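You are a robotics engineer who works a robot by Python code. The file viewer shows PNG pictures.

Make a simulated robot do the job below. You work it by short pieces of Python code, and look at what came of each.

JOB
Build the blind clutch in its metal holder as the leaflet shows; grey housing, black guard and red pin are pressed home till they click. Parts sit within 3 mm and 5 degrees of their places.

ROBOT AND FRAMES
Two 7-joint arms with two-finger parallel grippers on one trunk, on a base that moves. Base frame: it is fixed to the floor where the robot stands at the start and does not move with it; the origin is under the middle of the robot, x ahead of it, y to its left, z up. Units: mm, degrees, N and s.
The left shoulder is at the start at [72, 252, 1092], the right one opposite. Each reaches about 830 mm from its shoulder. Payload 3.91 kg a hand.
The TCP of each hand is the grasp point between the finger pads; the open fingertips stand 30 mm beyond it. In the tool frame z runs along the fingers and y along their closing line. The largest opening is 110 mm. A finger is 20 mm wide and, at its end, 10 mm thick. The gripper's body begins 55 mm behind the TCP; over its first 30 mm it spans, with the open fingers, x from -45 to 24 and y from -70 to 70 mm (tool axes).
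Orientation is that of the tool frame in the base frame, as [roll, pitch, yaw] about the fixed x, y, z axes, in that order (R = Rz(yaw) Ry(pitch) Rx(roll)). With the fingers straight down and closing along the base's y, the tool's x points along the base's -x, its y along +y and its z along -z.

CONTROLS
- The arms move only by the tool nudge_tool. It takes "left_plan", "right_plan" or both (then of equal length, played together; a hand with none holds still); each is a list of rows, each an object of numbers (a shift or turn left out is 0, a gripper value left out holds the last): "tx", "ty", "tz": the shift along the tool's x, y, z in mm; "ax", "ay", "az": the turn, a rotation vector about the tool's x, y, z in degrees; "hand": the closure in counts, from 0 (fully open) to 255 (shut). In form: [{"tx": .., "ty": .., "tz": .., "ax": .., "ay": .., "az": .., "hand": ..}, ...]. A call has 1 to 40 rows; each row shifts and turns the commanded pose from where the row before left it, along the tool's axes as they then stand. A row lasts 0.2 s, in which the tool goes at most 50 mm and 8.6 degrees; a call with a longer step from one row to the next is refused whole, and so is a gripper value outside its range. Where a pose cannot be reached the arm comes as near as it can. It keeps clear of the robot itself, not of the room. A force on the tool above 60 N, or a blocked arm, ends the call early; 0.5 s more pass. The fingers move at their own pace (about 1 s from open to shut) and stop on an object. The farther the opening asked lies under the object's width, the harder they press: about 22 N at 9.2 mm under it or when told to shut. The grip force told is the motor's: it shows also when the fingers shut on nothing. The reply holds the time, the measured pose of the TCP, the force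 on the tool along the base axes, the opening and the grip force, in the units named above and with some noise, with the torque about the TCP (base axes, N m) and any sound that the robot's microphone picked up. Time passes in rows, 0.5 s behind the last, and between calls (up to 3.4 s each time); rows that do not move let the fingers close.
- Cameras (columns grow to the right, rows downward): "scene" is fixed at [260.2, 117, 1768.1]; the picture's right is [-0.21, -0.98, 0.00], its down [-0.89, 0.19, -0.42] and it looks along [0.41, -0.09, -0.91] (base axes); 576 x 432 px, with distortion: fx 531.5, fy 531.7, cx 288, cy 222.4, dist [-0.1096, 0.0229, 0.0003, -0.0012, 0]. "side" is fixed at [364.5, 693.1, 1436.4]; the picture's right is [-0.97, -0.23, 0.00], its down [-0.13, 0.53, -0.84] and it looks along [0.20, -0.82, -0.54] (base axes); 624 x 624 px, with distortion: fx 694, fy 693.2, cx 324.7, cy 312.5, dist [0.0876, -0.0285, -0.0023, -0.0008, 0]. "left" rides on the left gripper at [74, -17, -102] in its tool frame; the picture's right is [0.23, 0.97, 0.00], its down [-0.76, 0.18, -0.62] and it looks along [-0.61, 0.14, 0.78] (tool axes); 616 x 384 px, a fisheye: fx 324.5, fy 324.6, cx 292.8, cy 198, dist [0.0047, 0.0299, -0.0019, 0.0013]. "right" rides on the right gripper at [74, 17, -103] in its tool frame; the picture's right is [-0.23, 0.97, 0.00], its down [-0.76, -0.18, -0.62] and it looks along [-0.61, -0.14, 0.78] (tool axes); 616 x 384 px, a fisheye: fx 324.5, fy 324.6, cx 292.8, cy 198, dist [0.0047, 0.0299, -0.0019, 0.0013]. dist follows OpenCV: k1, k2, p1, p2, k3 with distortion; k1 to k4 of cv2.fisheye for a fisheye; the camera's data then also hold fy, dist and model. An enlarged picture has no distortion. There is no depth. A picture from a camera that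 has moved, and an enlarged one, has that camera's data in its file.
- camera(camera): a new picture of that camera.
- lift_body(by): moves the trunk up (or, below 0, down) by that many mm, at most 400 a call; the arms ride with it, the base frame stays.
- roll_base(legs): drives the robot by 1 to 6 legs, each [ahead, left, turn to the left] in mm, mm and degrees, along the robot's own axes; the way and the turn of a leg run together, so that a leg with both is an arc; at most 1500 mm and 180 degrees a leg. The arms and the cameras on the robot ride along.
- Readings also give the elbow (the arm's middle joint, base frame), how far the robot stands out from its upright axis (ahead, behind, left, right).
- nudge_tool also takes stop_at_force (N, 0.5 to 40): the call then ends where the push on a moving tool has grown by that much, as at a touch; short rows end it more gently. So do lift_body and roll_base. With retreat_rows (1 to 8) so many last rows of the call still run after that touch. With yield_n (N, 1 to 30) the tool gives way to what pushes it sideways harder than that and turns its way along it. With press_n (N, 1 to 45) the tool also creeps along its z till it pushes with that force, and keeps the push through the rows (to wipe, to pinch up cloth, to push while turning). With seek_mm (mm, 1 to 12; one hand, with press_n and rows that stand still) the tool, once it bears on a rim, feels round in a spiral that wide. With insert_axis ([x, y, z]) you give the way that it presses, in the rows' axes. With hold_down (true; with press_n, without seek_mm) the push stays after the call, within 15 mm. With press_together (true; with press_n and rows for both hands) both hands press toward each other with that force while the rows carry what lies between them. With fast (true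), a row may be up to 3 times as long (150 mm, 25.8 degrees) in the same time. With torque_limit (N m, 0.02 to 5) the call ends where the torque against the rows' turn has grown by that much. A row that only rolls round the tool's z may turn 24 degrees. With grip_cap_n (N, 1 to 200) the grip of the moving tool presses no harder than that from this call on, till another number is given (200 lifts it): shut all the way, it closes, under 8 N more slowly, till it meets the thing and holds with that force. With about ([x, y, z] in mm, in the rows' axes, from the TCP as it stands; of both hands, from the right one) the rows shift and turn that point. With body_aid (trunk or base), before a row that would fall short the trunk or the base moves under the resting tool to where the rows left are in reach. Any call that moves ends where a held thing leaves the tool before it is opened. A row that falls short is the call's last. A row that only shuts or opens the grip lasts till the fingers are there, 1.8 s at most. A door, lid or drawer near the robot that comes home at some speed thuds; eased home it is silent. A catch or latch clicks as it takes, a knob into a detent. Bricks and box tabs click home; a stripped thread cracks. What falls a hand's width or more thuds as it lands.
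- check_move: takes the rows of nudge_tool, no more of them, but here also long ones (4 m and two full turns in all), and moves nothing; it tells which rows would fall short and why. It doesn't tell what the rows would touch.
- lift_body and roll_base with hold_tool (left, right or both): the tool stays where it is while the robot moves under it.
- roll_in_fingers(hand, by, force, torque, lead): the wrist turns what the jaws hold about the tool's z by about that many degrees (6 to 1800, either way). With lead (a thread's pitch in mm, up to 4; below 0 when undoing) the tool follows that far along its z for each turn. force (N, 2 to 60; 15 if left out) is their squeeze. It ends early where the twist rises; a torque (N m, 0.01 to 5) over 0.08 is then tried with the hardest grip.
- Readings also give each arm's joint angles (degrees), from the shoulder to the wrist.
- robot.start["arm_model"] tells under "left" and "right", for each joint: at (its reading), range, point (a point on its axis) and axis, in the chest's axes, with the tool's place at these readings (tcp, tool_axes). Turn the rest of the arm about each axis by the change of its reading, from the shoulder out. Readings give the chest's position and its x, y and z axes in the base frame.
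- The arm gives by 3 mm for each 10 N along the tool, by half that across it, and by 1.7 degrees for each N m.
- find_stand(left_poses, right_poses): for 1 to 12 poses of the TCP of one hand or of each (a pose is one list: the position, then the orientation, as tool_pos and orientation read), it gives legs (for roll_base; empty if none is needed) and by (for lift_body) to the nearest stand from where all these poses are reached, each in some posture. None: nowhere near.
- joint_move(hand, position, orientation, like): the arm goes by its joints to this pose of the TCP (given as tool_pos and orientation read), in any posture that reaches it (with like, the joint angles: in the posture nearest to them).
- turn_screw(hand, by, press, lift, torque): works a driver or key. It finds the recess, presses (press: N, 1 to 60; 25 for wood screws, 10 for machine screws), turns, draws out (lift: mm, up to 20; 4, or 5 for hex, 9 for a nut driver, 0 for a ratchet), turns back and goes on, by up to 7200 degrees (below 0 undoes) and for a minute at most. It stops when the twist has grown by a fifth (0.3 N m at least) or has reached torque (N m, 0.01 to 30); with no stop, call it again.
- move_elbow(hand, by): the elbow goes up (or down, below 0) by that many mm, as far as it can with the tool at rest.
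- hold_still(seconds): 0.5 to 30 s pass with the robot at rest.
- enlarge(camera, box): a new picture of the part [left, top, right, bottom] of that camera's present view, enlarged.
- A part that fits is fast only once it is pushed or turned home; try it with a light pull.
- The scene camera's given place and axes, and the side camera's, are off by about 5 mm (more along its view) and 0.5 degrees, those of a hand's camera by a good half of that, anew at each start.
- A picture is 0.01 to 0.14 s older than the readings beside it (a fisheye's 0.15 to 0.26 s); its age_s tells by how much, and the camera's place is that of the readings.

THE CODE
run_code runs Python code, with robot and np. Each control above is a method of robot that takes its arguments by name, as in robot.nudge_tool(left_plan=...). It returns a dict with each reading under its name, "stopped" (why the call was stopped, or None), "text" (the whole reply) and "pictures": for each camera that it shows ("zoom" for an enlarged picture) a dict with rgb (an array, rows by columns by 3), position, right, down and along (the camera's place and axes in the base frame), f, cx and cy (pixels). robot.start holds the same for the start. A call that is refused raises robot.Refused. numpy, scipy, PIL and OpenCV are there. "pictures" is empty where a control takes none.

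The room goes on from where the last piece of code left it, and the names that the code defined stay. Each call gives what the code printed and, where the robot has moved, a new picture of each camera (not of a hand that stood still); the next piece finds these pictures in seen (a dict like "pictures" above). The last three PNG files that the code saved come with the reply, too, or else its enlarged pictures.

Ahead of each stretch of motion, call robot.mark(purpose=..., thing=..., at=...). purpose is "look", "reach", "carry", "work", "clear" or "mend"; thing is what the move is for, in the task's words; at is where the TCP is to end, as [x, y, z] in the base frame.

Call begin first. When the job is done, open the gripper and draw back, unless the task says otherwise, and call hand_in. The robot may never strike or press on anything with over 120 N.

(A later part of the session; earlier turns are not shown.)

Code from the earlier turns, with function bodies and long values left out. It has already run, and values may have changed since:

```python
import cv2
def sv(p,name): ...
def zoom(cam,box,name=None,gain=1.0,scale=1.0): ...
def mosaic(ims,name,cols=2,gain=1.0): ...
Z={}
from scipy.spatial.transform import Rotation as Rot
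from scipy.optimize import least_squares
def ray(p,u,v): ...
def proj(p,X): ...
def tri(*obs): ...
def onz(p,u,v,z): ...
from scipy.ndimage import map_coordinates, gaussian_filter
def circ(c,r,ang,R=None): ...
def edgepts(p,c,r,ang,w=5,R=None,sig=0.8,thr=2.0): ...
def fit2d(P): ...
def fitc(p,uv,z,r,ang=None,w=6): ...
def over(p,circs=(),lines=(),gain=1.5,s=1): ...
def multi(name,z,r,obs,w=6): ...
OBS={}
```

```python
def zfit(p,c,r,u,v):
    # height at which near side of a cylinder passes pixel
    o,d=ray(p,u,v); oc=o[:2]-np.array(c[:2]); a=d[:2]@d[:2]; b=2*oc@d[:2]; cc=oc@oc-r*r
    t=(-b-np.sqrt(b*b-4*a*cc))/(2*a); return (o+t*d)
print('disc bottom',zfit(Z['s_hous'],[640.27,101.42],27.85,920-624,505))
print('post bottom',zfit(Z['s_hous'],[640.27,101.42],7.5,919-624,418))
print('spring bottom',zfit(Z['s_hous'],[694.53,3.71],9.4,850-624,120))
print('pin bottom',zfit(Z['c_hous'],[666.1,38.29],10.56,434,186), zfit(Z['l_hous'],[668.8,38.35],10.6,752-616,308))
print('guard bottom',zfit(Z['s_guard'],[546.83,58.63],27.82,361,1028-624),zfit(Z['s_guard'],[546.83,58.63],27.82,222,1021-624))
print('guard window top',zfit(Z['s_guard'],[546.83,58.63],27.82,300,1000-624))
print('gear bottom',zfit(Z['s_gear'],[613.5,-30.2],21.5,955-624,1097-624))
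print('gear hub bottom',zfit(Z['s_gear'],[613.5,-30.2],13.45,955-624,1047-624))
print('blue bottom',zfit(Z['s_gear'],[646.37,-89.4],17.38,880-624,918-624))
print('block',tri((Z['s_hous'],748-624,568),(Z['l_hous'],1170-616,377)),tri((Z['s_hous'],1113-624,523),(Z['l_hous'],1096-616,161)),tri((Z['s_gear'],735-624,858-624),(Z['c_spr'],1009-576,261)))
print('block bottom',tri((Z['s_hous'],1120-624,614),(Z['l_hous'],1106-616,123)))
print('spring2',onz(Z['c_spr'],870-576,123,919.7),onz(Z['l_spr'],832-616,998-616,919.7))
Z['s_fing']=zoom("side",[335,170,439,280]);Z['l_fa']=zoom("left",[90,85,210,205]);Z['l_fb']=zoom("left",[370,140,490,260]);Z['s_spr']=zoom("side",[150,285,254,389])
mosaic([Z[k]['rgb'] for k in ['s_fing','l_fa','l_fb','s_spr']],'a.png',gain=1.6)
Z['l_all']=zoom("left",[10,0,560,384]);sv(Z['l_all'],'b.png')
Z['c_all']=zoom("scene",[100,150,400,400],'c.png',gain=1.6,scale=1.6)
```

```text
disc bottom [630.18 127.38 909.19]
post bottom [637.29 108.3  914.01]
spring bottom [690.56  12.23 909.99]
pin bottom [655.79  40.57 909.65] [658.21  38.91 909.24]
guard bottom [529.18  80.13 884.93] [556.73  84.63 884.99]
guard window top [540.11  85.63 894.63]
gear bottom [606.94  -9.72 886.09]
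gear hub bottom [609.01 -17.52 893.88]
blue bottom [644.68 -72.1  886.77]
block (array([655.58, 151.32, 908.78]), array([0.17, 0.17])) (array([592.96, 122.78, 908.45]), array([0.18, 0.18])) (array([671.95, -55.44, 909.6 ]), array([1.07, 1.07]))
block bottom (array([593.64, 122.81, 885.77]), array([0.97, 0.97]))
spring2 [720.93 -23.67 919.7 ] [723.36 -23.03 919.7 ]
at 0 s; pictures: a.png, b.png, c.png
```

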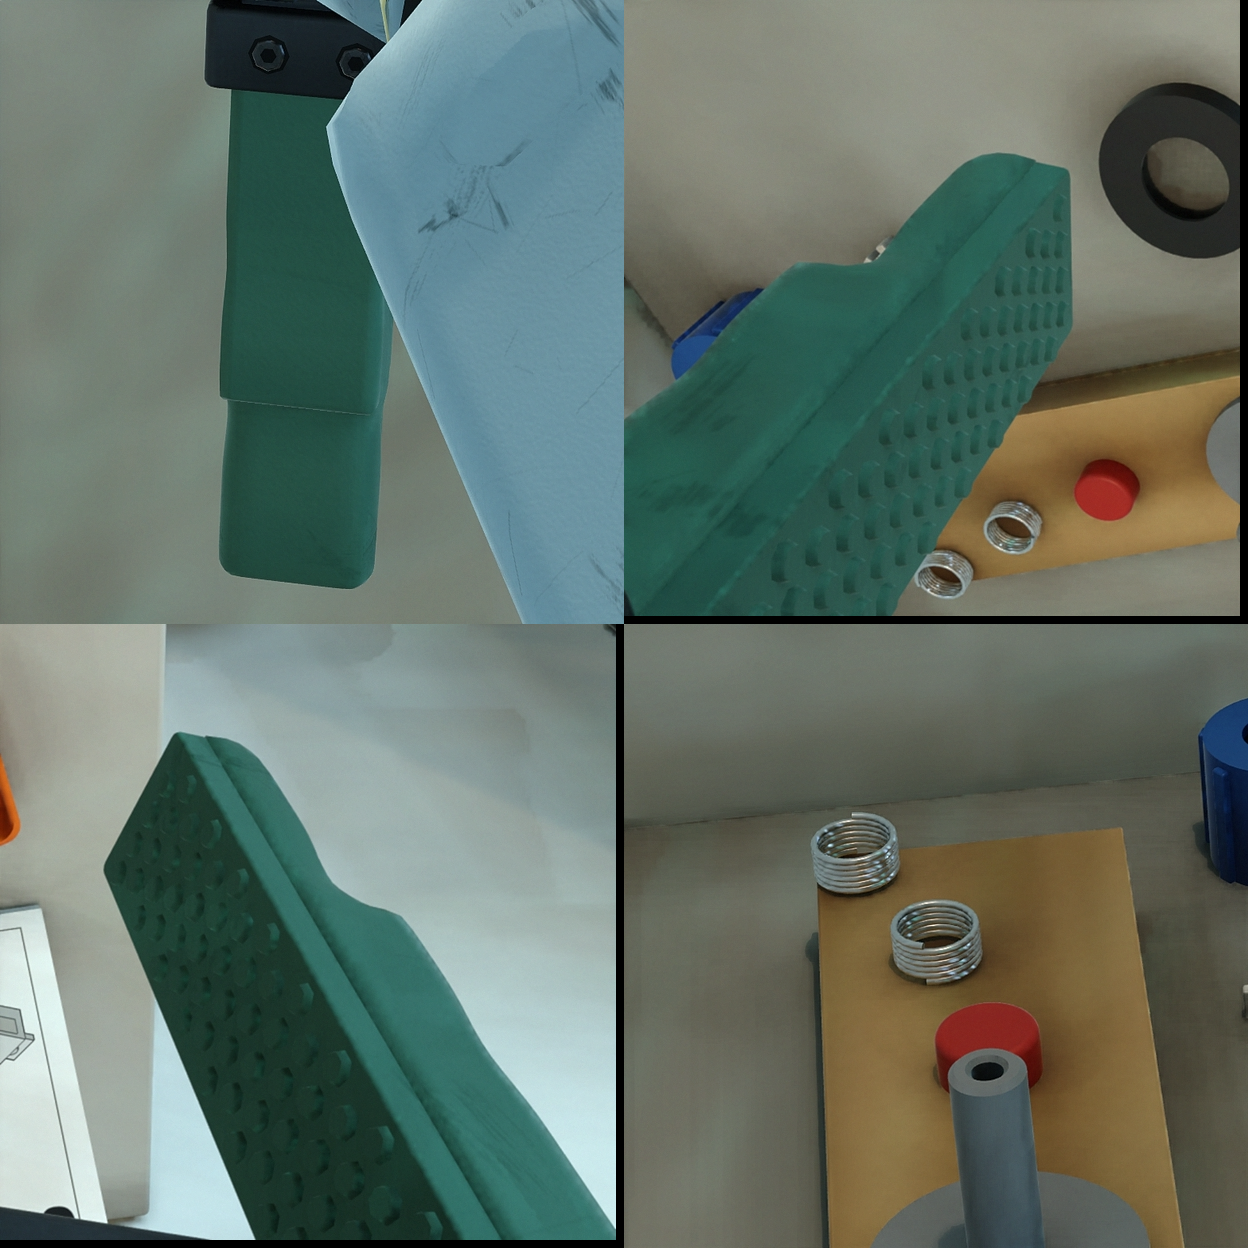

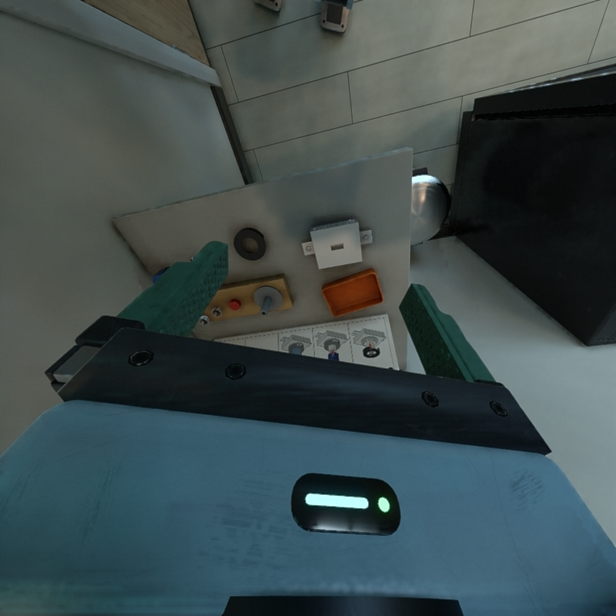

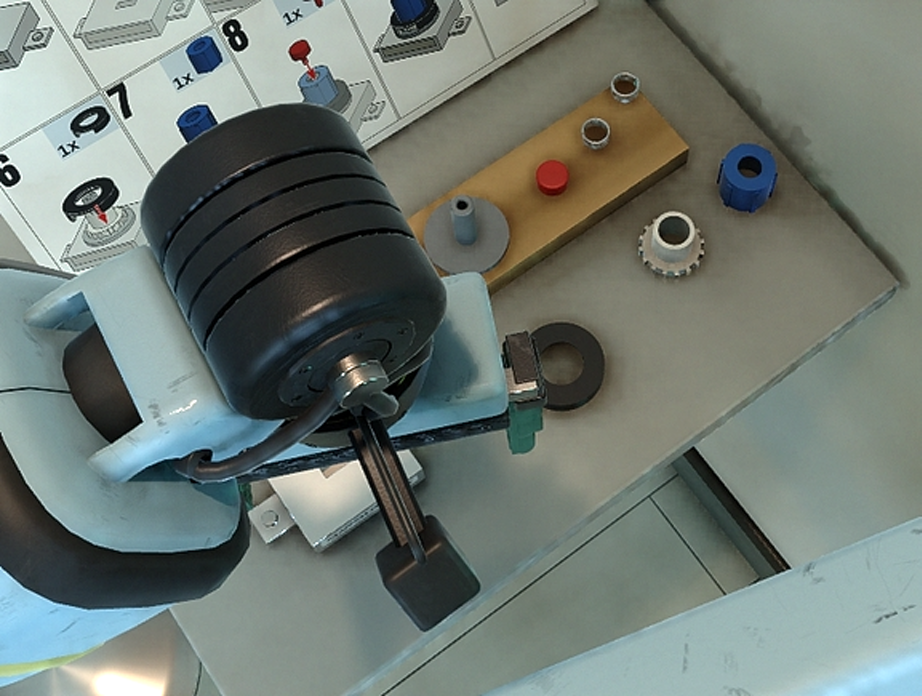

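```python
TH=24.3
U=np.array([np.cos(np.radians(TH)),np.sin(np.radians(TH)),0]);V=np.array([-U[1],U[0],0])
def uv(X): return np.array([X@U,X@V,X[2]])
def rayfull(p,u,v):
    K=np.array([[p['f'],0,p['cx']],[0,p.get('fy',p['f']),p['cy']],[0,0,1]]);D=np.array(p['dist'],float)
    pt=np.array([[[u,v]]],float)
    n=(cv2.fisheye.undistortPoints(pt,K,D) if len(D)==4 else cv2.undistortPoints(pt,K,D))[0,0]
    return p,p['cx']+p['f']*n[0],p['cy']+p['f']*n[1]
S=robot.start['pictures']
print({k:v for k,v in S['left'].items() if k!='rgb'})
for n,o in [('shelf FR',(S['scene'],406,254)),('shelf R back',(S['scene'],300,131)),('shelf FR side',(S['side'],334,301)),('shelf R back side',(S['side'],130,320)),('shelf FL',(S['side'],441,582)),('leaf BR',(S['scene'],299,152)),('leaf BL',(S['side'],111,590)),('leaf BR s',(S['side'],133,329))]:
    X=onz(*rayfull(*o),885.5);print(n,X,uv(X))
for n,X in dict(holder=[511.4,206,906],post=[640,101,959],pin=[668,38.5,919],s1=[693.5,3.7,919],s2=[723,-23.3,919],guard=[547,58.5,897],gear=[613,-30,916],blue=[645.5,-89,919]).items(): print(n,uv(np.array(X)))
# leaflet top right corner: same v as bottom right
vb=uv(onz(*rayfull(S['scene'],299,152),887))[1]
o,d=ray(*rayfull(S['scene'],248,5));t=(vb-o@V)/(d@V);print('leaf TR',o+t*d,uv(o+t*d))
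def pose(r,h='left'): return np.array(r[h+'_tool_pos'],float),Rot.from_euler('xyz',r[h+'_orientation'],degrees=True).as_matrix()
P0,R0=pose(robot.start)
for k,u_,v_,yy in [('l_fa',1069-624,169,-55.1),('l_fa',1072-624,329,-55.1),('l_fb',177,733-624,55.1),('l_fb',104,868-624,55.1)]:
    o,d=ray(Z[k],u_,v_);o=R0.T@(o-P0);d=R0.T@d
    print(k,o,o+d*(30-o[2])/d[2],o+d*(yy-o[1])/d[1])
for u_,v_ in [(219,573),(375,590)]:
    o,d=ray(Z['s_fing'],u_,v_);o=R0.T@(o-P0);d=R0.T@d;print(o+d*(63-o[1])/d[1])
```

```text
{'position': array([ 360.5,  143.6, 1299.9]), 'right': array([-0.23,  0.97,  0.  ]), 'down': array([0.76, 0.18, 0.62]), 'along': array([ 0.61,  0.14, -0.78]), 'f': 324.5, 'cx': 292.8, 'cy': 198.0, 'fy': 324.6, 'dist': array([ 0.  ,  0.03, -0.  ,  0.  ]), 'model': 'fisheye', 'age_s': 0.161}
shelf FR [ 555.01 -164.39  885.5 ] [ 438.19 -378.22  885.5 ]
shelf R back [852.97 -37.63 885.5 ] [ 761.91 -385.31  885.5 ]
shelf FR side [ 557.29 -172.09  885.5 ] [ 437.1  -386.17  885.5 ]
shelf R back side [829.54 -53.36 885.5 ] [ 734.09 -390.    885.5 ]
shelf FL [355.64 277.01 885.5 ] [438.12 106.12 885.5 ]
leaf BR [805.11 -24.59 885.5 ] [ 723.66 -353.73  885.5 ]
leaf BL [642.17 352.5  885.5 ] [730.34  57.01 885.5 ]
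leaf BR s [814.94 -33.27 885.5 ] [ 729.05 -365.68  885.5 ]
holder [550.86 -22.7  906.  ]
post [ 624.86 -171.32  959.  ]
pin [ 624.66 -239.8   919.  ]
s1 [ 633.58 -282.01  919.  ]
s2 [ 649.36 -318.76  919.  ]
guard [ 522.61 -171.78  897.  ]
gear [ 546.34 -279.6   916.  ]
blue [ 551.69 -346.75  919.  ]
leaf TR [ 935.88   35.11 1149.12] [ 867.41 -353.13 1149.12]
l_fa [  73.13  -16.37 -102.7 ] [  9.73 -57.    30.  ] [ 12.69 -55.1   23.8 ]
l_fa [  73.13  -16.37 -102.7 ] [-10.1  -56.92  30.  ] [ -6.37 -55.1   24.04]
l_fb [  73.13  -16.37 -102.7 ] [ 9.6 57.2 30. ] [11.41 55.1  26.22]
l_fb [  73.13  -16.37 -102.7 ] [-9.89 57.13 30.  ] [-7.6  55.1  26.34]
[-6.63 63.   28.3 ]
[14.97 63.   28.14]
at 0 s; pictures: none, as the robot has not moved
```

```python
Z['c_base']=zoom("scene",[310,290,406,372]);Z['l_base']=zoom("left",[150,0,254,70]);Z['c_corner']=zoom("scene",[350,200,446,282]);Z['s_corner']=zoom("side",[280,255,384,359])
mosaic([Z[k]['rgb'] for k in ['c_base','l_base','c_corner','s_corner']],'a.png',gain=1.8)
def Rt(psi,tau=0):
    # psi: azimuth in which the camera looks; tau: fingers lean forward (body leans toward the camera side)
    return Rot.from_euler('z',psi,degrees=True).as_matrix()@Rot.from_euler('y',-tau,degrees=True).as_matrix()@np.diag([-1.,1,-1])
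def eul(R): return Rot.from_matrix(R).as_euler('xyz',degrees=True)
def tcp(tip,R): return np.array(tip,float)-30*R[:,2]
PL=[('hous',[640,101,915],0,0),('hous up',[640,101,975],0,0),('hold',[511,206,911],0,0),('hold up',[511,206,985],-20,0),('s1',[693.5,3.7,910],-40,0),('s2',[723,-23,910],-50,0),('gear',[613,-30,897],-40,0),('guard',[547,58,887],-55,0),('guard pl',[511,206,970],50,0),('blue',[645,-89,900],-55,20)]
poses=[list(map(float,np.r_[tcp(t,Rt(a,b)),eul(Rt(a,b))])) for n,t,a,b in PL]
print(robot.find_stand(left_poses=poses)['text'])
for q,n in zip(poses,PL): print(n[0],robot.find_stand(left_poses=[q])['text'])
```

```text
legs: [[75.0, 0.0, 0.0], [0.0, 0.0, -30.0]]
by: -100.0
hous legs: [[75.0, 0.0, 0.0]]
by: 0.0
hous up legs: [[75.0, -75.0, 0.0]]
by: 0.0
hold legs: []
by: 0.0
hold up legs: []
by: 0.0
s1 legs: [[225.0, 75.0, 0.0]]
by: 0.0
s2 legs: [[150.0, 0.0, 0.0], [0.0, 0.0, -15.0]]
by: 0.0
gear legs: [[75.0, -75.0, 0.0]]
by: 0.0
guard legs: []
by: 0.0
guard pl legs: []
by: 0.0
blue legs: [[75.0, -75.0, 0.0]]
by: 0.0
at 0 s; pictures: scene, side, a.png
```

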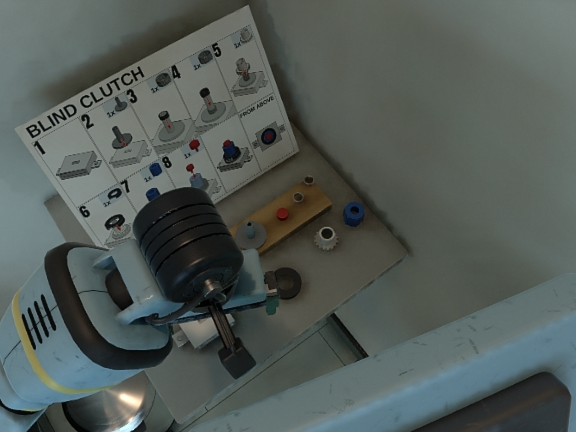

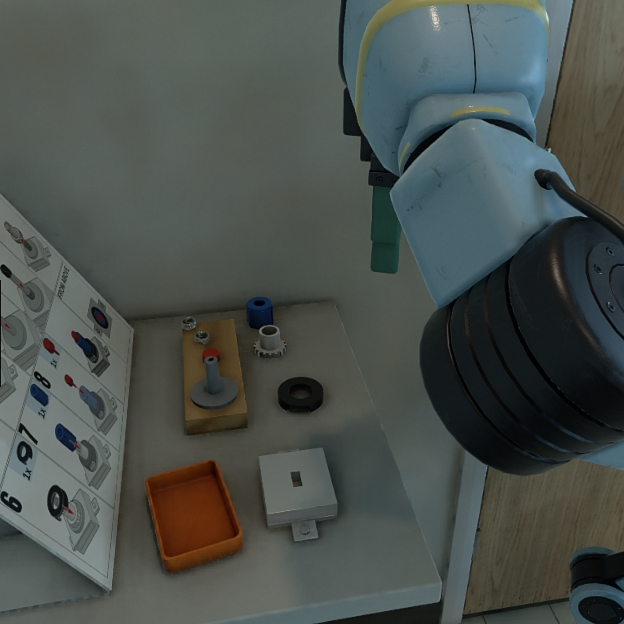

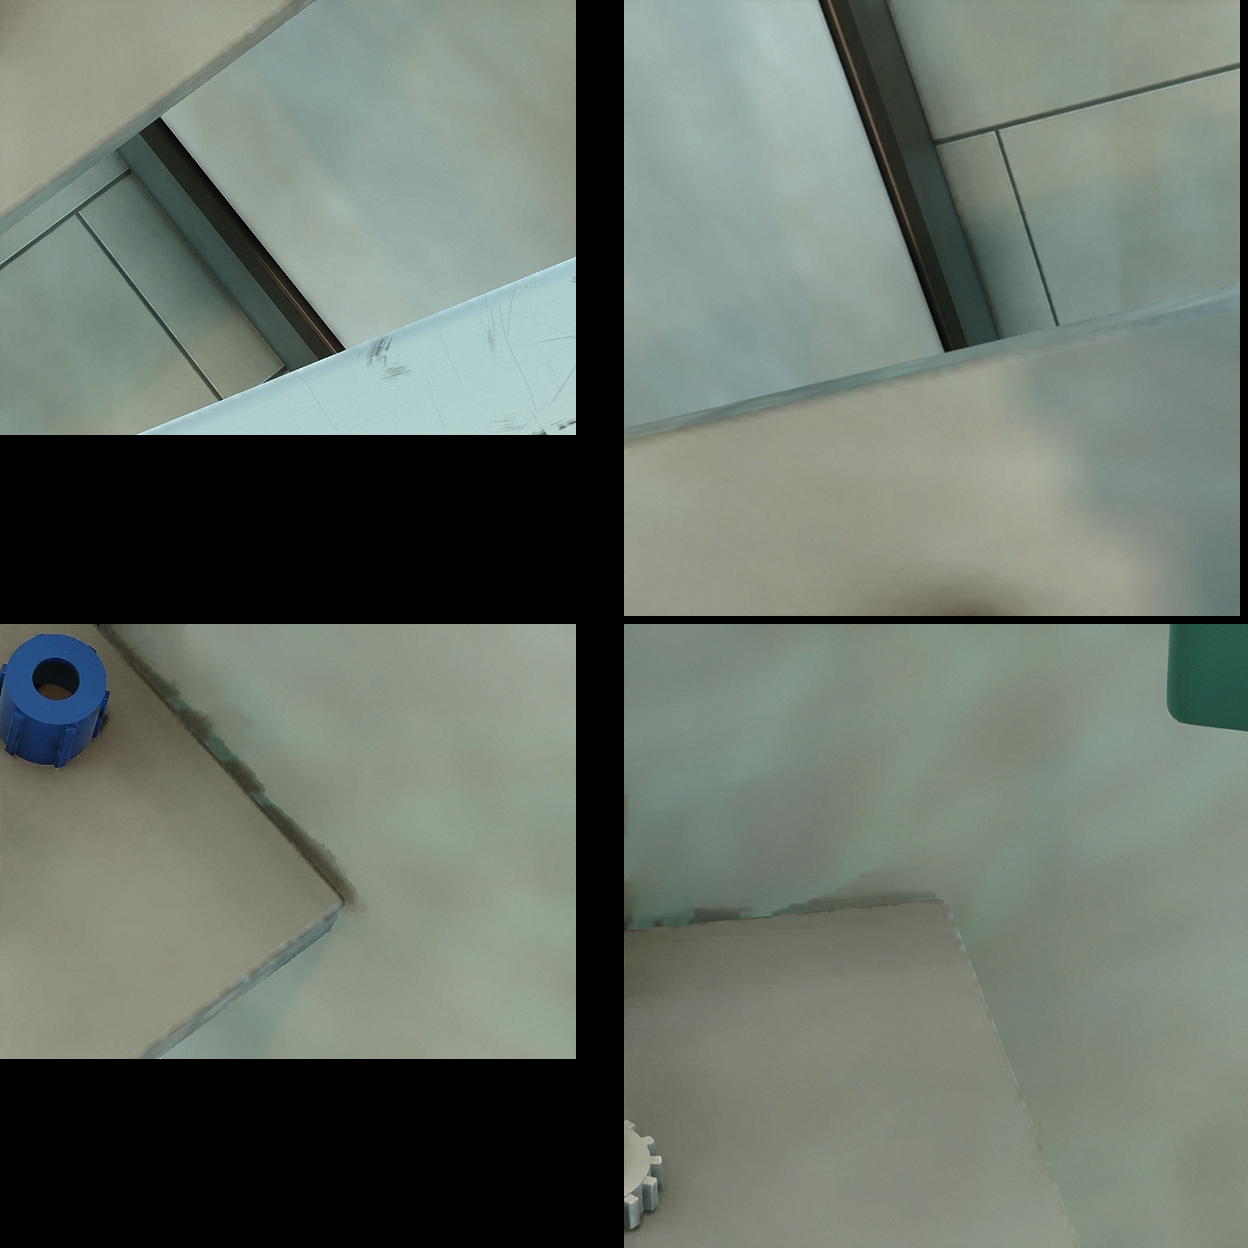

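```python
print(uv(onz(Z['c_base'],131,171,0)),uv(onz(Z['c_base'],286,367,0)),uv(onz(Z['l_base'],935-624,143,0)),uv(onz(Z['c_corner'],345,903-624,885.5)),uv(onz(Z['s_corner'],944-624,899-624,885.5)))
AM=robot.start['arm_model']['left']
AX=np.array(AM['axis']);AX/=np.linalg.norm(AX,axis=1)[:,None];PT=np.array(AM['point']);AT=np.array(AM['at']);RG=np.array(AM['range'])
TA=np.array(AM['tool_axes']).T;TC=np.array(AM['tcp'])
def rodr(a,t):
    K=np.array([[0,-a[2],a[1]],[a[2],0,-a[0]],[-a[1],a[0],0]]);return np.eye(3)+np.sin(t)*K+(1-np.cos(t))*K@K
def fk(q,Cp,CR):
    R=np.eye(3);t=np.zeros(3);pts=[]
    for i in range(7):
        pts.append(R@PT[i]+t)
        Ri=rodr(AX[i],np.radians(q[i]-AT[i]));ti=PT[i]-Ri@PT[i]
        t=R@ti+t;R=R@Ri
    return Cp+CR@(R@TC+t),CR@R@TA,np.array(pts)@CR.T+Cp
Cp0=np.array(robot.start['chest position']);CR0=np.array(robot.start['chest axes']).T
print(fk(AT,Cp0,CR0))
def ik(P,R,Cp,CR,q0=AT):
    def f(q):
        p,r,_=fk(q,Cp,CR)
        m=np.minimum(q-RG[:,0],RG[:,1]-q)
        return np.r_[p-P,np.degrees(Rot.from_matrix(r@R.T).as_rotvec())*5,0.02*np.maximum(0,25-m)**1.5/5,0.001*(q-AT)]
    o=least_squares(f,np.clip(q0,RG[:,0]+1,RG[:,1]-1),bounds=(RG[:,0],RG[:,1]),max_nfev=60)
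    return o.x,np.linalg.norm(o.fun[:6]),np.minimum(o.x-RG[:,0],RG[:,1]-o.x).min()
def stand(x,y,h,dz=0):
    Rz=Rot.from_euler('z',h,degrees=True).as_matrix();return Rz@Cp0+np.array([x,y,dz]),Rz@CR0
for st in [(75,0,-30),(120,0,-30),(130,-30,-25),(110,-20,-40)]:
    Cp,CR=stand(*st);print(st)
    for n,t,a,b in PL:
        q,e,m=ik(tcp(t,Rt(a,b)),Rt(a,b),Cp,CR);print('   ',n,q.round(0),round(e,1),round(m),fk(q,Cp,CR)[2][3].round(0))
```

```text
[ 562.97 -377.92    0.  ] [ 406.13 -378.26    0.  ] [ 407.84 -380.86    0.  ] [ 436.61 -384.27  885.5 ] [ 437.98 -386.58  885.5 ]
(array([ 433.97,  159.3 , 1197.44]), array([[-1., -0.,  0.],
       [-0.,  1., -0.],
       [-0., -0., -1.]]), array([[  72.77,  181.6 , 1092.71],
       [  72.77,  251.6 , 1092.71],
       [ 145.44,  306.4 , 1133.62],
       [ 325.72,  409.9 , 1243.1 ],
       [ 375.73,  339.3 , 1298.54],
       [ 433.84,  159.4 , 1387.46],
       [ 433.92,  159.4 , 1332.51]]))
(75, 0, -30)
    hous [ 133.   73.  -97.  117.  -84.   93. -106.] 0.0 22 [ 526.  387. 1117.]
    hous up [ 149.   71. -105.  114.  -77.   97. -107.] 0.0 18 [ 524.  384. 1151.]
    hold [ 137.  102.  -95.  144.  -83.   99. -107.] 3.9 0 [ 398.  487. 1079.]
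    hold up [  90.  103.  -37.  141.  -67.  100. -127.] 0.0 3 [ 395.  485. 1142.]
    s1 [ 129.   54.  -96.   98.  -85.   91. -146.] 0.0 24 [ 578.  290. 1123.]
    s2 [ 125.   48.  -91.   88.  -87.   93. -160.] 0.0 12 [ 589.  255. 1112.]
    gear [ 126.   52.  -92.  112.  -86.   90. -130.] 0.0 25 [ 583.  277. 1113.]
    guard [ 126.   69.  -93.  133.  -87.   90. -140.] 0.0 11 [ 542.  367. 1105.]
    guard pl [ 89. 104. -40. 142. -69.  96. -58.] 0.0 2 [ 390.  486. 1145.]
    blue [ 123.   52.  -91.  114. -100.   75. -141.] 0.0 30 [ 583.  281. 1103.]
(120, 0, -30)
    hous [136.  75. -99. 126. -83.  93. -99.] 0.0 18 [ 561.  399. 1118.]
    hous up [ 149.   73. -103.  124.  -75.   98. -100.] 0.0 17 [ 560.  395. 1146.]
    hold [ 148.  103. -104.  144.  -78.  104. -107.] 40.9 0 [ 440.  487. 1064.]
    hold up [ 154.   99.  -90.  144.  -62.  113. -118.] 20.2 0 [ 461.  479. 1082.]
    s1 [ 129.   56.  -95.  108.  -85.   91. -139.] 0.0 24 [ 619.  303. 1123.]
    s2 [ 127.   51.  -93.   99.  -85.   92. -152.] 0.0 20 [ 630.  271. 1119.]
    gear [ 126.   52.  -92.  120.  -86.   90. -122.] 0.0 24 [ 628.  278. 1113.]
    guard [ 125.   68.  -92.  141.  -87.   90. -132.] 0.0 3 [ 589.  364. 1105.]
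    guard pl [154. 100. -93. 144. -65. 112. -50.] 26.0 0 [ 457.  481. 1077.]
    blue [ 123.   52.  -91.  123. -102.   76. -133.] 0.0 21 [ 628.  280. 1104.]
(130, -30, -25)
    hous [ 130.   73.  -93.  126.  -84.   93. -102.] 0.0 18 [ 547.  394. 1113.]
    hous up [ 149.   71. -103.  123.  -75.   97. -103.] 0.0 18 [ 543.  391. 1152.]
    hold [ 148.  102. -105.  144.  -79.  103. -111.] 33.7 0 [ 413.  481. 1067.]
    hold up [ 152.   98.  -89.  144.  -64.  112. -123.] 13.6 0 [ 432.  475. 1086.]
    s1 [ 129.   53.  -94.  108.  -84.   91. -141.] 0.0 24 [ 607.  300. 1123.]
    s2 [ 126.   48.  -92.   99.  -86.   92. -154.] 0.0 18 [ 620.  268. 1117.]
    gear [ 125.   50.  -91.  121.  -86.   90. -124.] 0.0 23 [ 617.  279. 1113.]
    guard [ 125.   67.  -92.  142.  -87.   90. -135.] 0.0 2 [ 571.  366. 1105.]
    guard pl [152.  99. -93. 144. -67. 110. -55.] 19.3 0 [ 428.  476. 1080.]
    blue [ 123.   50.  -90.  123. -102.   76. -135.] 0.0 21 [ 616.  281. 1103.]
(110, -20, -40)
    hous [ 103.   98.  -66.  132.  -83.   94. -105.] 0.0 12 [ 533.  389. 1109.]
    hous up [  81.   98.  -33.  129.  -75.  101. -105.] 0.0 14 [ 536.  384. 1131.]
    hold [ 133.  129.  -85.  144.  -78.  105. -123.] 43.7 0 [ 368.  456. 1055.]
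    hold up [ 117.  128.  -57.  144.  -61.  106. -139.] 22.9 0 [ 366.  457. 1119.]
    s1 [ 134.   76.  -99.  117.  -85.   92. -140.] 0.0 23 [ 611.  301. 1114.]
    s2 [ 130.   71.  -95.  108.  -86.   93. -152.] 0.0 20 [ 628.  270. 1113.]
    gear [ 128.   72.  -94.  130.  -86.   91. -122.] 0.0 14 [ 624.  278. 1109.]
    guard [ 144.   89. -110.  144.  -85.   92. -140.] 21.4 0 [ 567.  359. 1096.]
    guard pl [123. 127. -64. 144. -65. 108. -69.] 28.7 0 [ 374.  457. 1096.]
    blue [ 118.   73.  -85.  132. -102.   79. -134.] 0.0 12 [ 624.  280. 1091.]
at 0 s; pictures: none, as the robot has not moved
```

```python
PL=[('hous',[640,101,915],10,0),('hold',[511,206,911],10,0),('hold up',[511,206,985],-20,0),('s1',[693.5,3.7,910],-30,0),('s2',[723,-23,912],-38,12),('s2 up',[723,-23,975],-38,12),('s2 pl',[511,206,965],-38,12),('s2 pl',[511,206,922],0,12),('gear',[613,-30,897],-30,0),('guard',[547,58,887],-50,0),('guard pl',[511,206,970],55,0),('blue',[645,-89,900],-45,25),('blue pl',[511,206,975],-60,25),('blue pl',[511,206,935],-60,25),('blue pl',[511,206,975],60,25),('blue pl',[511,206,935],120,25)]
for st in [(46,21,-20),(41,10,-25),(25,5,-28)]:
    Cp,CR=stand(*st);print(st)
    for n,t,a,b in PL:
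        q,e,m=ik(tcp(t,Rt(a,b)),Rt(a,b),Cp,CR);print('   ',n,a,b,q.round(0),round(e,1),round(m),fk(q,Cp,CR)[2][3].round(0))
```

```text
(46, 21, -20)
    hous 10 0 [ 130.   50.  -96.   99.  -84.   91. -101.] 0.0 24 [ 500.  376. 1128.]
    hold 10 0 [130.  77. -93. 132. -84.  94. -94.] 0.0 12 [ 406.  495. 1109.]
    hold up -20 0 [ 150.   74. -100.  129.  -72.   99. -125.] 0.0 15 [ 406.  490. 1146.]
    s1 -30 0 [ 127.   31.  -94.   75.  -84.   91. -146.] 0.0 24 [ 531.  266. 1124.]
    s2 -38 12 [ 126.   32.  -94.   77.  -90.   80. -152.] 0.0 20 [ 531.  271. 1122.]
    s2 up -38 12 [ 129.   31.  -88.   75.  -90.   88. -154.] 0.0 18 [ 529.  266. 1141.]
    s2 pl -38 12 [ 138.   83.  -89.  138.  -82.   91. -143.] 0.0 6 [ 373.  518. 1114.]
    s2 pl 0 12 [137.  80. -97. 141. -93.  92. -99.] 0.0 3 [ 392.  505. 1115.]
    gear -30 0 [ 125.   31.  -92.   92.  -86.   90. -130.] 0.0 25 [ 532.  268. 1115.]
    guard -50 0 [ 124.   48.  -91.  117.  -88.   90. -142.] 0.0 25 [ 507.  364. 1106.]
    guard pl 55 0 [ 149.   75. -102.  130.  -74.   97.  -50.] 0.0 14 [ 405.  492. 1142.]
    blue -45 25 [ 123.   34.  -93.  100. -105.   70. -135.] 0.0 37 [ 531.  282. 1106.]
    blue pl -60 25 [ 170.   95. -119.  139.  -80.   82. -172.] 4.4 0 [ 324.  543. 1082.]
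    blue pl -60 25 [ 170.   97. -127.  142.  -87.   78. -172.] 7.1 0 [ 317.  545. 1068.]
    blue pl 60 25 [ 157.   59. -113.  136.  -83.  106.  -29.] 0.0 8 [ 446.  433. 1199.]
    blue pl 120 25 [ 154.   55. -123.  119.  -69.  101.   17.] 0.0 14 [ 462.  413. 1196.]
(41, 10, -25)
    hous 10 0 [ 131.   60.  -97.  104.  -84.   91. -101.] 0.0 24 [ 500.  376. 1126.]
    hold 10 0 [120.  88. -82. 135. -84.  96. -97.] 0.0 9 [ 393.  489. 1097.]
    hold up -20 0 [ 149.   85.  -97.  132.  -73.  105. -126.] 0.0 10 [ 402.  482. 1119.]
    s1 -30 0 [ 127.   41.  -95.   82.  -85.   91. -144.] 0.0 24 [ 540.  271. 1124.]
    s2 -38 12 [ 120.   42.  -83.   84.  -97.   86. -151.] 0.0 21 [ 541.  275. 1094.]
    s2 up -38 12 [ 129.   41.  -87.   82.  -90.   89. -152.] 0.0 20 [ 538.  270. 1137.]
    s2 pl -38 12 [ 128.   94.  -77.  140.  -81.   94. -147.] 0.0 4 [ 358.  508. 1100.]
    s2 pl 0 12 [ 135.   91.  -94.  144.  -93.   94. -102.] 0.1 0 [ 376.  499. 1097.]
    gear -30 0 [ 125.   41.  -92.   98.  -86.   90. -128.] 0.0 25 [ 541.  270. 1113.]
    guard -50 0 [ 124.   58.  -92.  121.  -88.   90. -142.] 0.0 23 [ 508.  364. 1105.]
    guard pl 55 0 [149.  85. -99. 133. -75. 103. -51.] 0.0 11 [ 399.  484. 1115.]
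    blue -45 25 [ 123.   43.  -92.  106. -106.   71. -134.] 0.0 38 [ 539.  283. 1104.]
    blue pl -60 25 [ 170.  105. -112.  141.  -80.   91. -172.] 13.1 0 [ 326.  518. 1040.]
    blue pl -60 25 [ 170.  108. -120.  144.  -88.   88. -172.] 19.2 0 [ 316.  518. 1024.]
    blue pl 60 25 [ 158.   70. -113.  140.  -84.  111.  -30.] 0.0 4 [ 447.  434. 1168.]
    blue pl 120 25 [ 156.   66. -124.  124.  -71.  106.   18.] 0.0 9 [ 462.  417. 1170.]
(25, 5, -28)
    hous 10 0 [ 133.   65.  -99.  103.  -84.   91. -104.] 0.0 24 [ 489.  370. 1126.]
    hold 10 0 [ 113.   93.  -75.  134.  -84.   95. -101.] 0.0 10 [ 376.  482. 1099.]
    hold up -20 0 [ 147.   89.  -93.  130.  -74.  107. -129.] 0.0 8 [ 390.  472. 1106.]
    s1 -30 0 [ 128.   46.  -96.   82.  -85.   91. -146.] 0.0 24 [ 532.  267. 1123.]
    s2 -38 12 [ 122.   47.  -86.   84.  -95.   84. -153.] 0.0 19 [ 532.  271. 1101.]
    s2 up -38 12 [ 129.   45.  -87.   82.  -91.   90. -154.] 0.0 18 [ 531.  265. 1133.]
    s2 pl -38 12 [ 123.  100.  -73.  138.  -81.   93. -150.] 0.0 6 [ 340.  500. 1100.]
    s2 pl 0 12 [ 120.   97.  -79.  143.  -93.   93. -106.] 0.0 1 [ 356.  492. 1098.]
    gear -30 0 [ 125.   46.  -93.   99.  -86.   90. -130.] 0.0 25 [ 532.  268. 1113.]
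    guard -50 0 [ 125.   64.  -93.  121.  -88.   90. -144.] 0.0 23 [ 495.  362. 1105.]
    guard pl 55 0 [118.  90. -67. 131. -76. 105. -54.] 0.0 10 [ 387.  475. 1103.]
    blue -45 25 [ 124.   48.  -93.  107. -105.   70. -136.] 0.0 36 [ 529.  281. 1105.]
    blue pl -60 25 [ 170.  108. -110.  140.  -81.   95. -172.] 22.0 0 [ 322.  500. 1026.]
    blue pl -60 25 [ 170.  111. -118.  143.  -88.   92. -172.] 29.3 0 [ 312.  500. 1010.]
    blue pl 60 25 [ 158.   77. -111.  140.  -87.  115.  -34.] 0.0 0 [ 435.  432. 1147.]
    blue pl 120 25 [ 157.   72. -124.  123.  -74.  110.   16.] 0.0 5 [ 450.  414. 1154.]
at 0 s; pictures: none, as the robot has not moved
```

```python
for k,p in Z.items():
    if k.startswith('l_'): p['tool']=(P0,R0)
def show(r):
    global last
    last=r
    print('stopped:',r['stopped'],'| t',r['clock'],'| tcp',r['left_tool_pos'],r['left_orientation'],'| tip',pose(r)[0]+30*pose(r)[1][:,2],'| F',r['left_ft_force'],r['left_wrist_torque'],'| w',r['left_gripper_width'],r['left_grasp_force'],'| q',r['left_joint angles'])
    known=('clock','left_','right_','trunk travel','robot x','stands out','chest ')
    for l in r['text'].splitlines():
        if not l.startswith(known): print('  >>',l)
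robot.mark(purpose="reach",thing="grey housing",at=[499,16,1197])
r=robot.roll_base(legs=[[33,21,-20]]);show(r);print(r['text'])
```

```text
stopped: None | t 1.7 | tcp [497.9, 16.1, 1197.6] [-180.0, 0.0, 160.0] | tip [ 497.9   16.1 1167.6] | F [-0.6, 0.1, 0.0] [-0.04, 0.02, 0.01] | w 110.2 0.1 | q [149.7, 33.3, -76.4, 95.5, -60.0, 115.2, -107.8]
clock: 1.7
left_tool_pos: [497.9, 16.1, 1197.6]
left_orientation: [-180.0, 0.0, 160.0]
left_ft_force: [-0.6, 0.1, 0.0]
left_wrist_torque: [-0.04, 0.02, 0.01]
left_gripper_width: 110.2
left_grasp_force: 0.1
left_joint angles: [149.7, 33.3, -76.4, 95.5, -60.0, 115.2, -107.8]
left_elbow: [481.3, 286.8, 1241.7]
right_tool_pos: [142.2, -239.5, 702.4]
right_orientation: [177.1, 44.9, 168.6]
right_ft_force: [-0.7, 0.4, 0.0]
right_wrist_torque: [0.04, -0.02, -0.04]
right_gripper_width: 109.7
right_grasp_force: 0.1
right_joint angles: [-38.6, 7.7, -8.3, 143.8, -3.5, -29.9, 0.6]
right_elbow: [-277.0, -181.3, 947.5]
trunk travel left (down, up): [-357.0, 158.0]
robot x, y, heading: [36.5, 16.9, -20.3]
stands out: [480.0, 305.0, 483.0, 349.0]
chest position: [86.6, -4.0, 1101.8]
chest axes: [[0.8106, -0.2967, -0.5048], [0.3437, 0.9391, -0.0001], [0.4741, -0.1734, 0.8633]]
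at 2 s; pictures: scene, right, left, side
```

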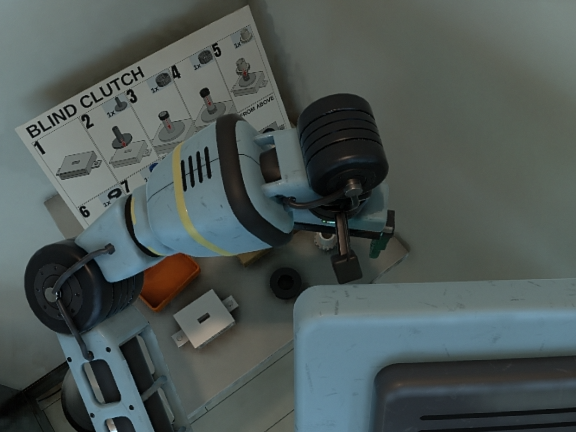

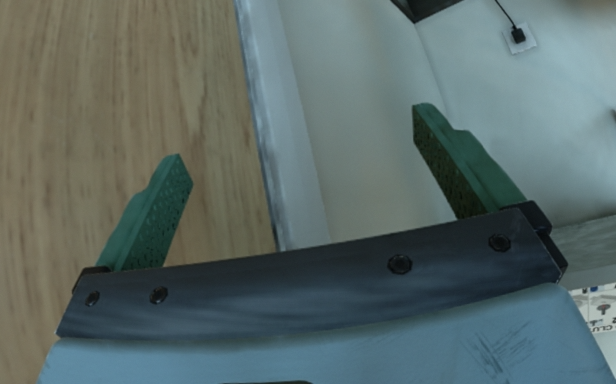

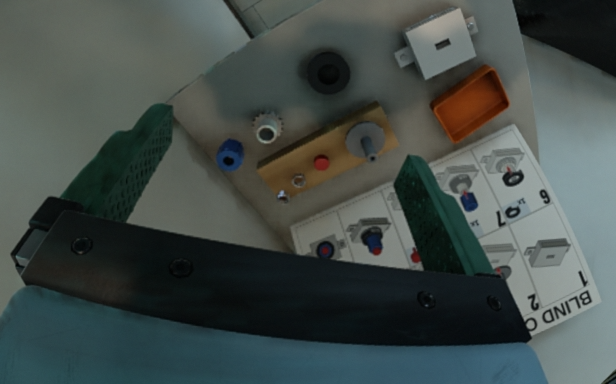

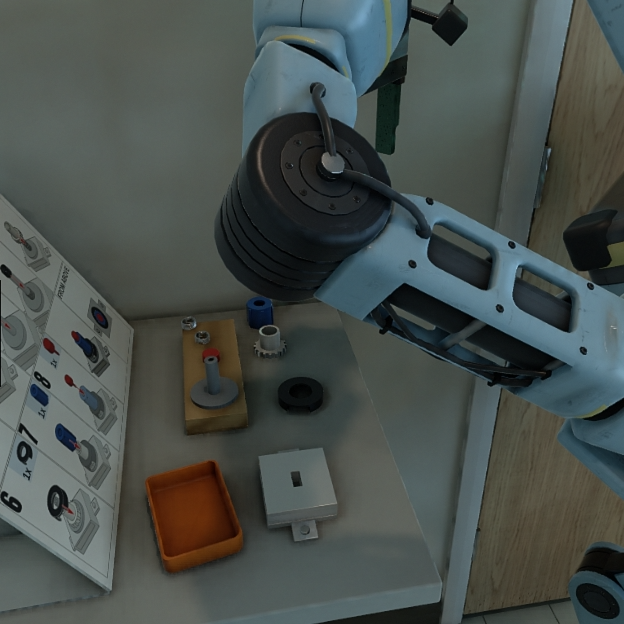

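```python
for i in range(3):
    r=robot.camera(camera='left');p=r['pictures']['left']
    with np.printoptions(precision=4): print(list(r.keys()),p['position'],p['along'],p['right'],r.get('left_tool_pos'))
def camR(p): return np.stack([p['right'],p['down'],p['along']],1)
P1,R1=pose(last)
with np.printoptions(precision=4):
    print(R0.T@(S['left']['position']-P0),R1.T@(p['position']-P1));print(R0.T@camR(S['left']));print(R1.T@camR(p))
def projfull(p,X):
    K=np.array([[p['f'],0,p['cx']],[0,p.get('fy',p['f']),p['cy']],[0,0,1]]);D=np.array(p['dist'],float)
    Xc=((np.atleast_2d(X)-p['position'])@camR(p)).reshape(-1,1,3)
    return (cv2.fisheye.projectPoints(Xc,np.zeros(3),np.zeros(3),K,D)[0] if len(D)==4 else cv2.projectPoints(Xc,np.zeros(3),np.zeros(3),K,D)[0]).reshape(-1,2)
def zat(cam,X,size=104):
    p=robot.camera(camera=cam)['pictures'][cam];q=projfull(p,np.array(X,float))[0];H,W=p['rgb'].shape[:2]
    h=size/2;hv=h*(0.75 if cam=='scene' else 1)
    cx=np.clip(q[0],h,W-h);cy=np.clip(q[1],hv,H-hv)
    return zoom(cam,[int(cx-h),int(cy-hv),int(cx+h),int(cy+hv)])
Z['c_hold']=zat('scene',[511,206,906],96)
Z['l1_hold']=zat('left',[511,206,906]);Z['l1_hous']=zat('left',[650,80,925]);Z['l1_guard']=zat('left',[547,58,897]);Z['l1_gear']=zat('left',[630,-60,910]);Z['l1_spr']=zat('left',[693,4,915])
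mosaic([Z[k]['rgb'] for k in ['c_hold','l1_hold','l1_hous','l1_guard']],'a.png',gain=1.5)
Z['s1_fing']=zoom('side',[335,60,439,164]);Z['c1_fing']=zoom('scene',[330,195,426,267])
mosaic([Z[k]['rgb'] for k in ['l1_gear','l1_spr','s1_fing','c1_fing']],'b.png',gain=1.7)
```

```text
['stopped', 'text', 'taken', 'pictures'] [ 422.5   25.3 1299.4] [ 0.6197 -0.0746 -0.7813] [ 0.1179  0.993  -0.0013] None
['stopped', 'text', 'taken', 'pictures'] [ 422.5   25.3 1299.4] [ 0.6197 -0.0746 -0.7813] [ 0.1179  0.993  -0.0013] None
['stopped', 'text', 'taken', 'pictures'] [ 422.5   25.3 1299.4] [ 0.6197 -0.0746 -0.7813] [ 0.1179  0.993  -0.0013] None
[  73.1287  -16.3724 -102.7   ] [  73.9994  -17.1431 -101.8   ]
[[ 0.2269 -0.7611 -0.6076]
 [ 0.9739  0.1769  0.1421]
 [-0.0006 -0.624   0.7814]]
[[ 0.2288 -0.7605 -0.6078]
 [ 0.9734  0.1795  0.1418]
 [ 0.0013 -0.6242  0.7813]]
at 2 s; pictures: a.png, b.png
```

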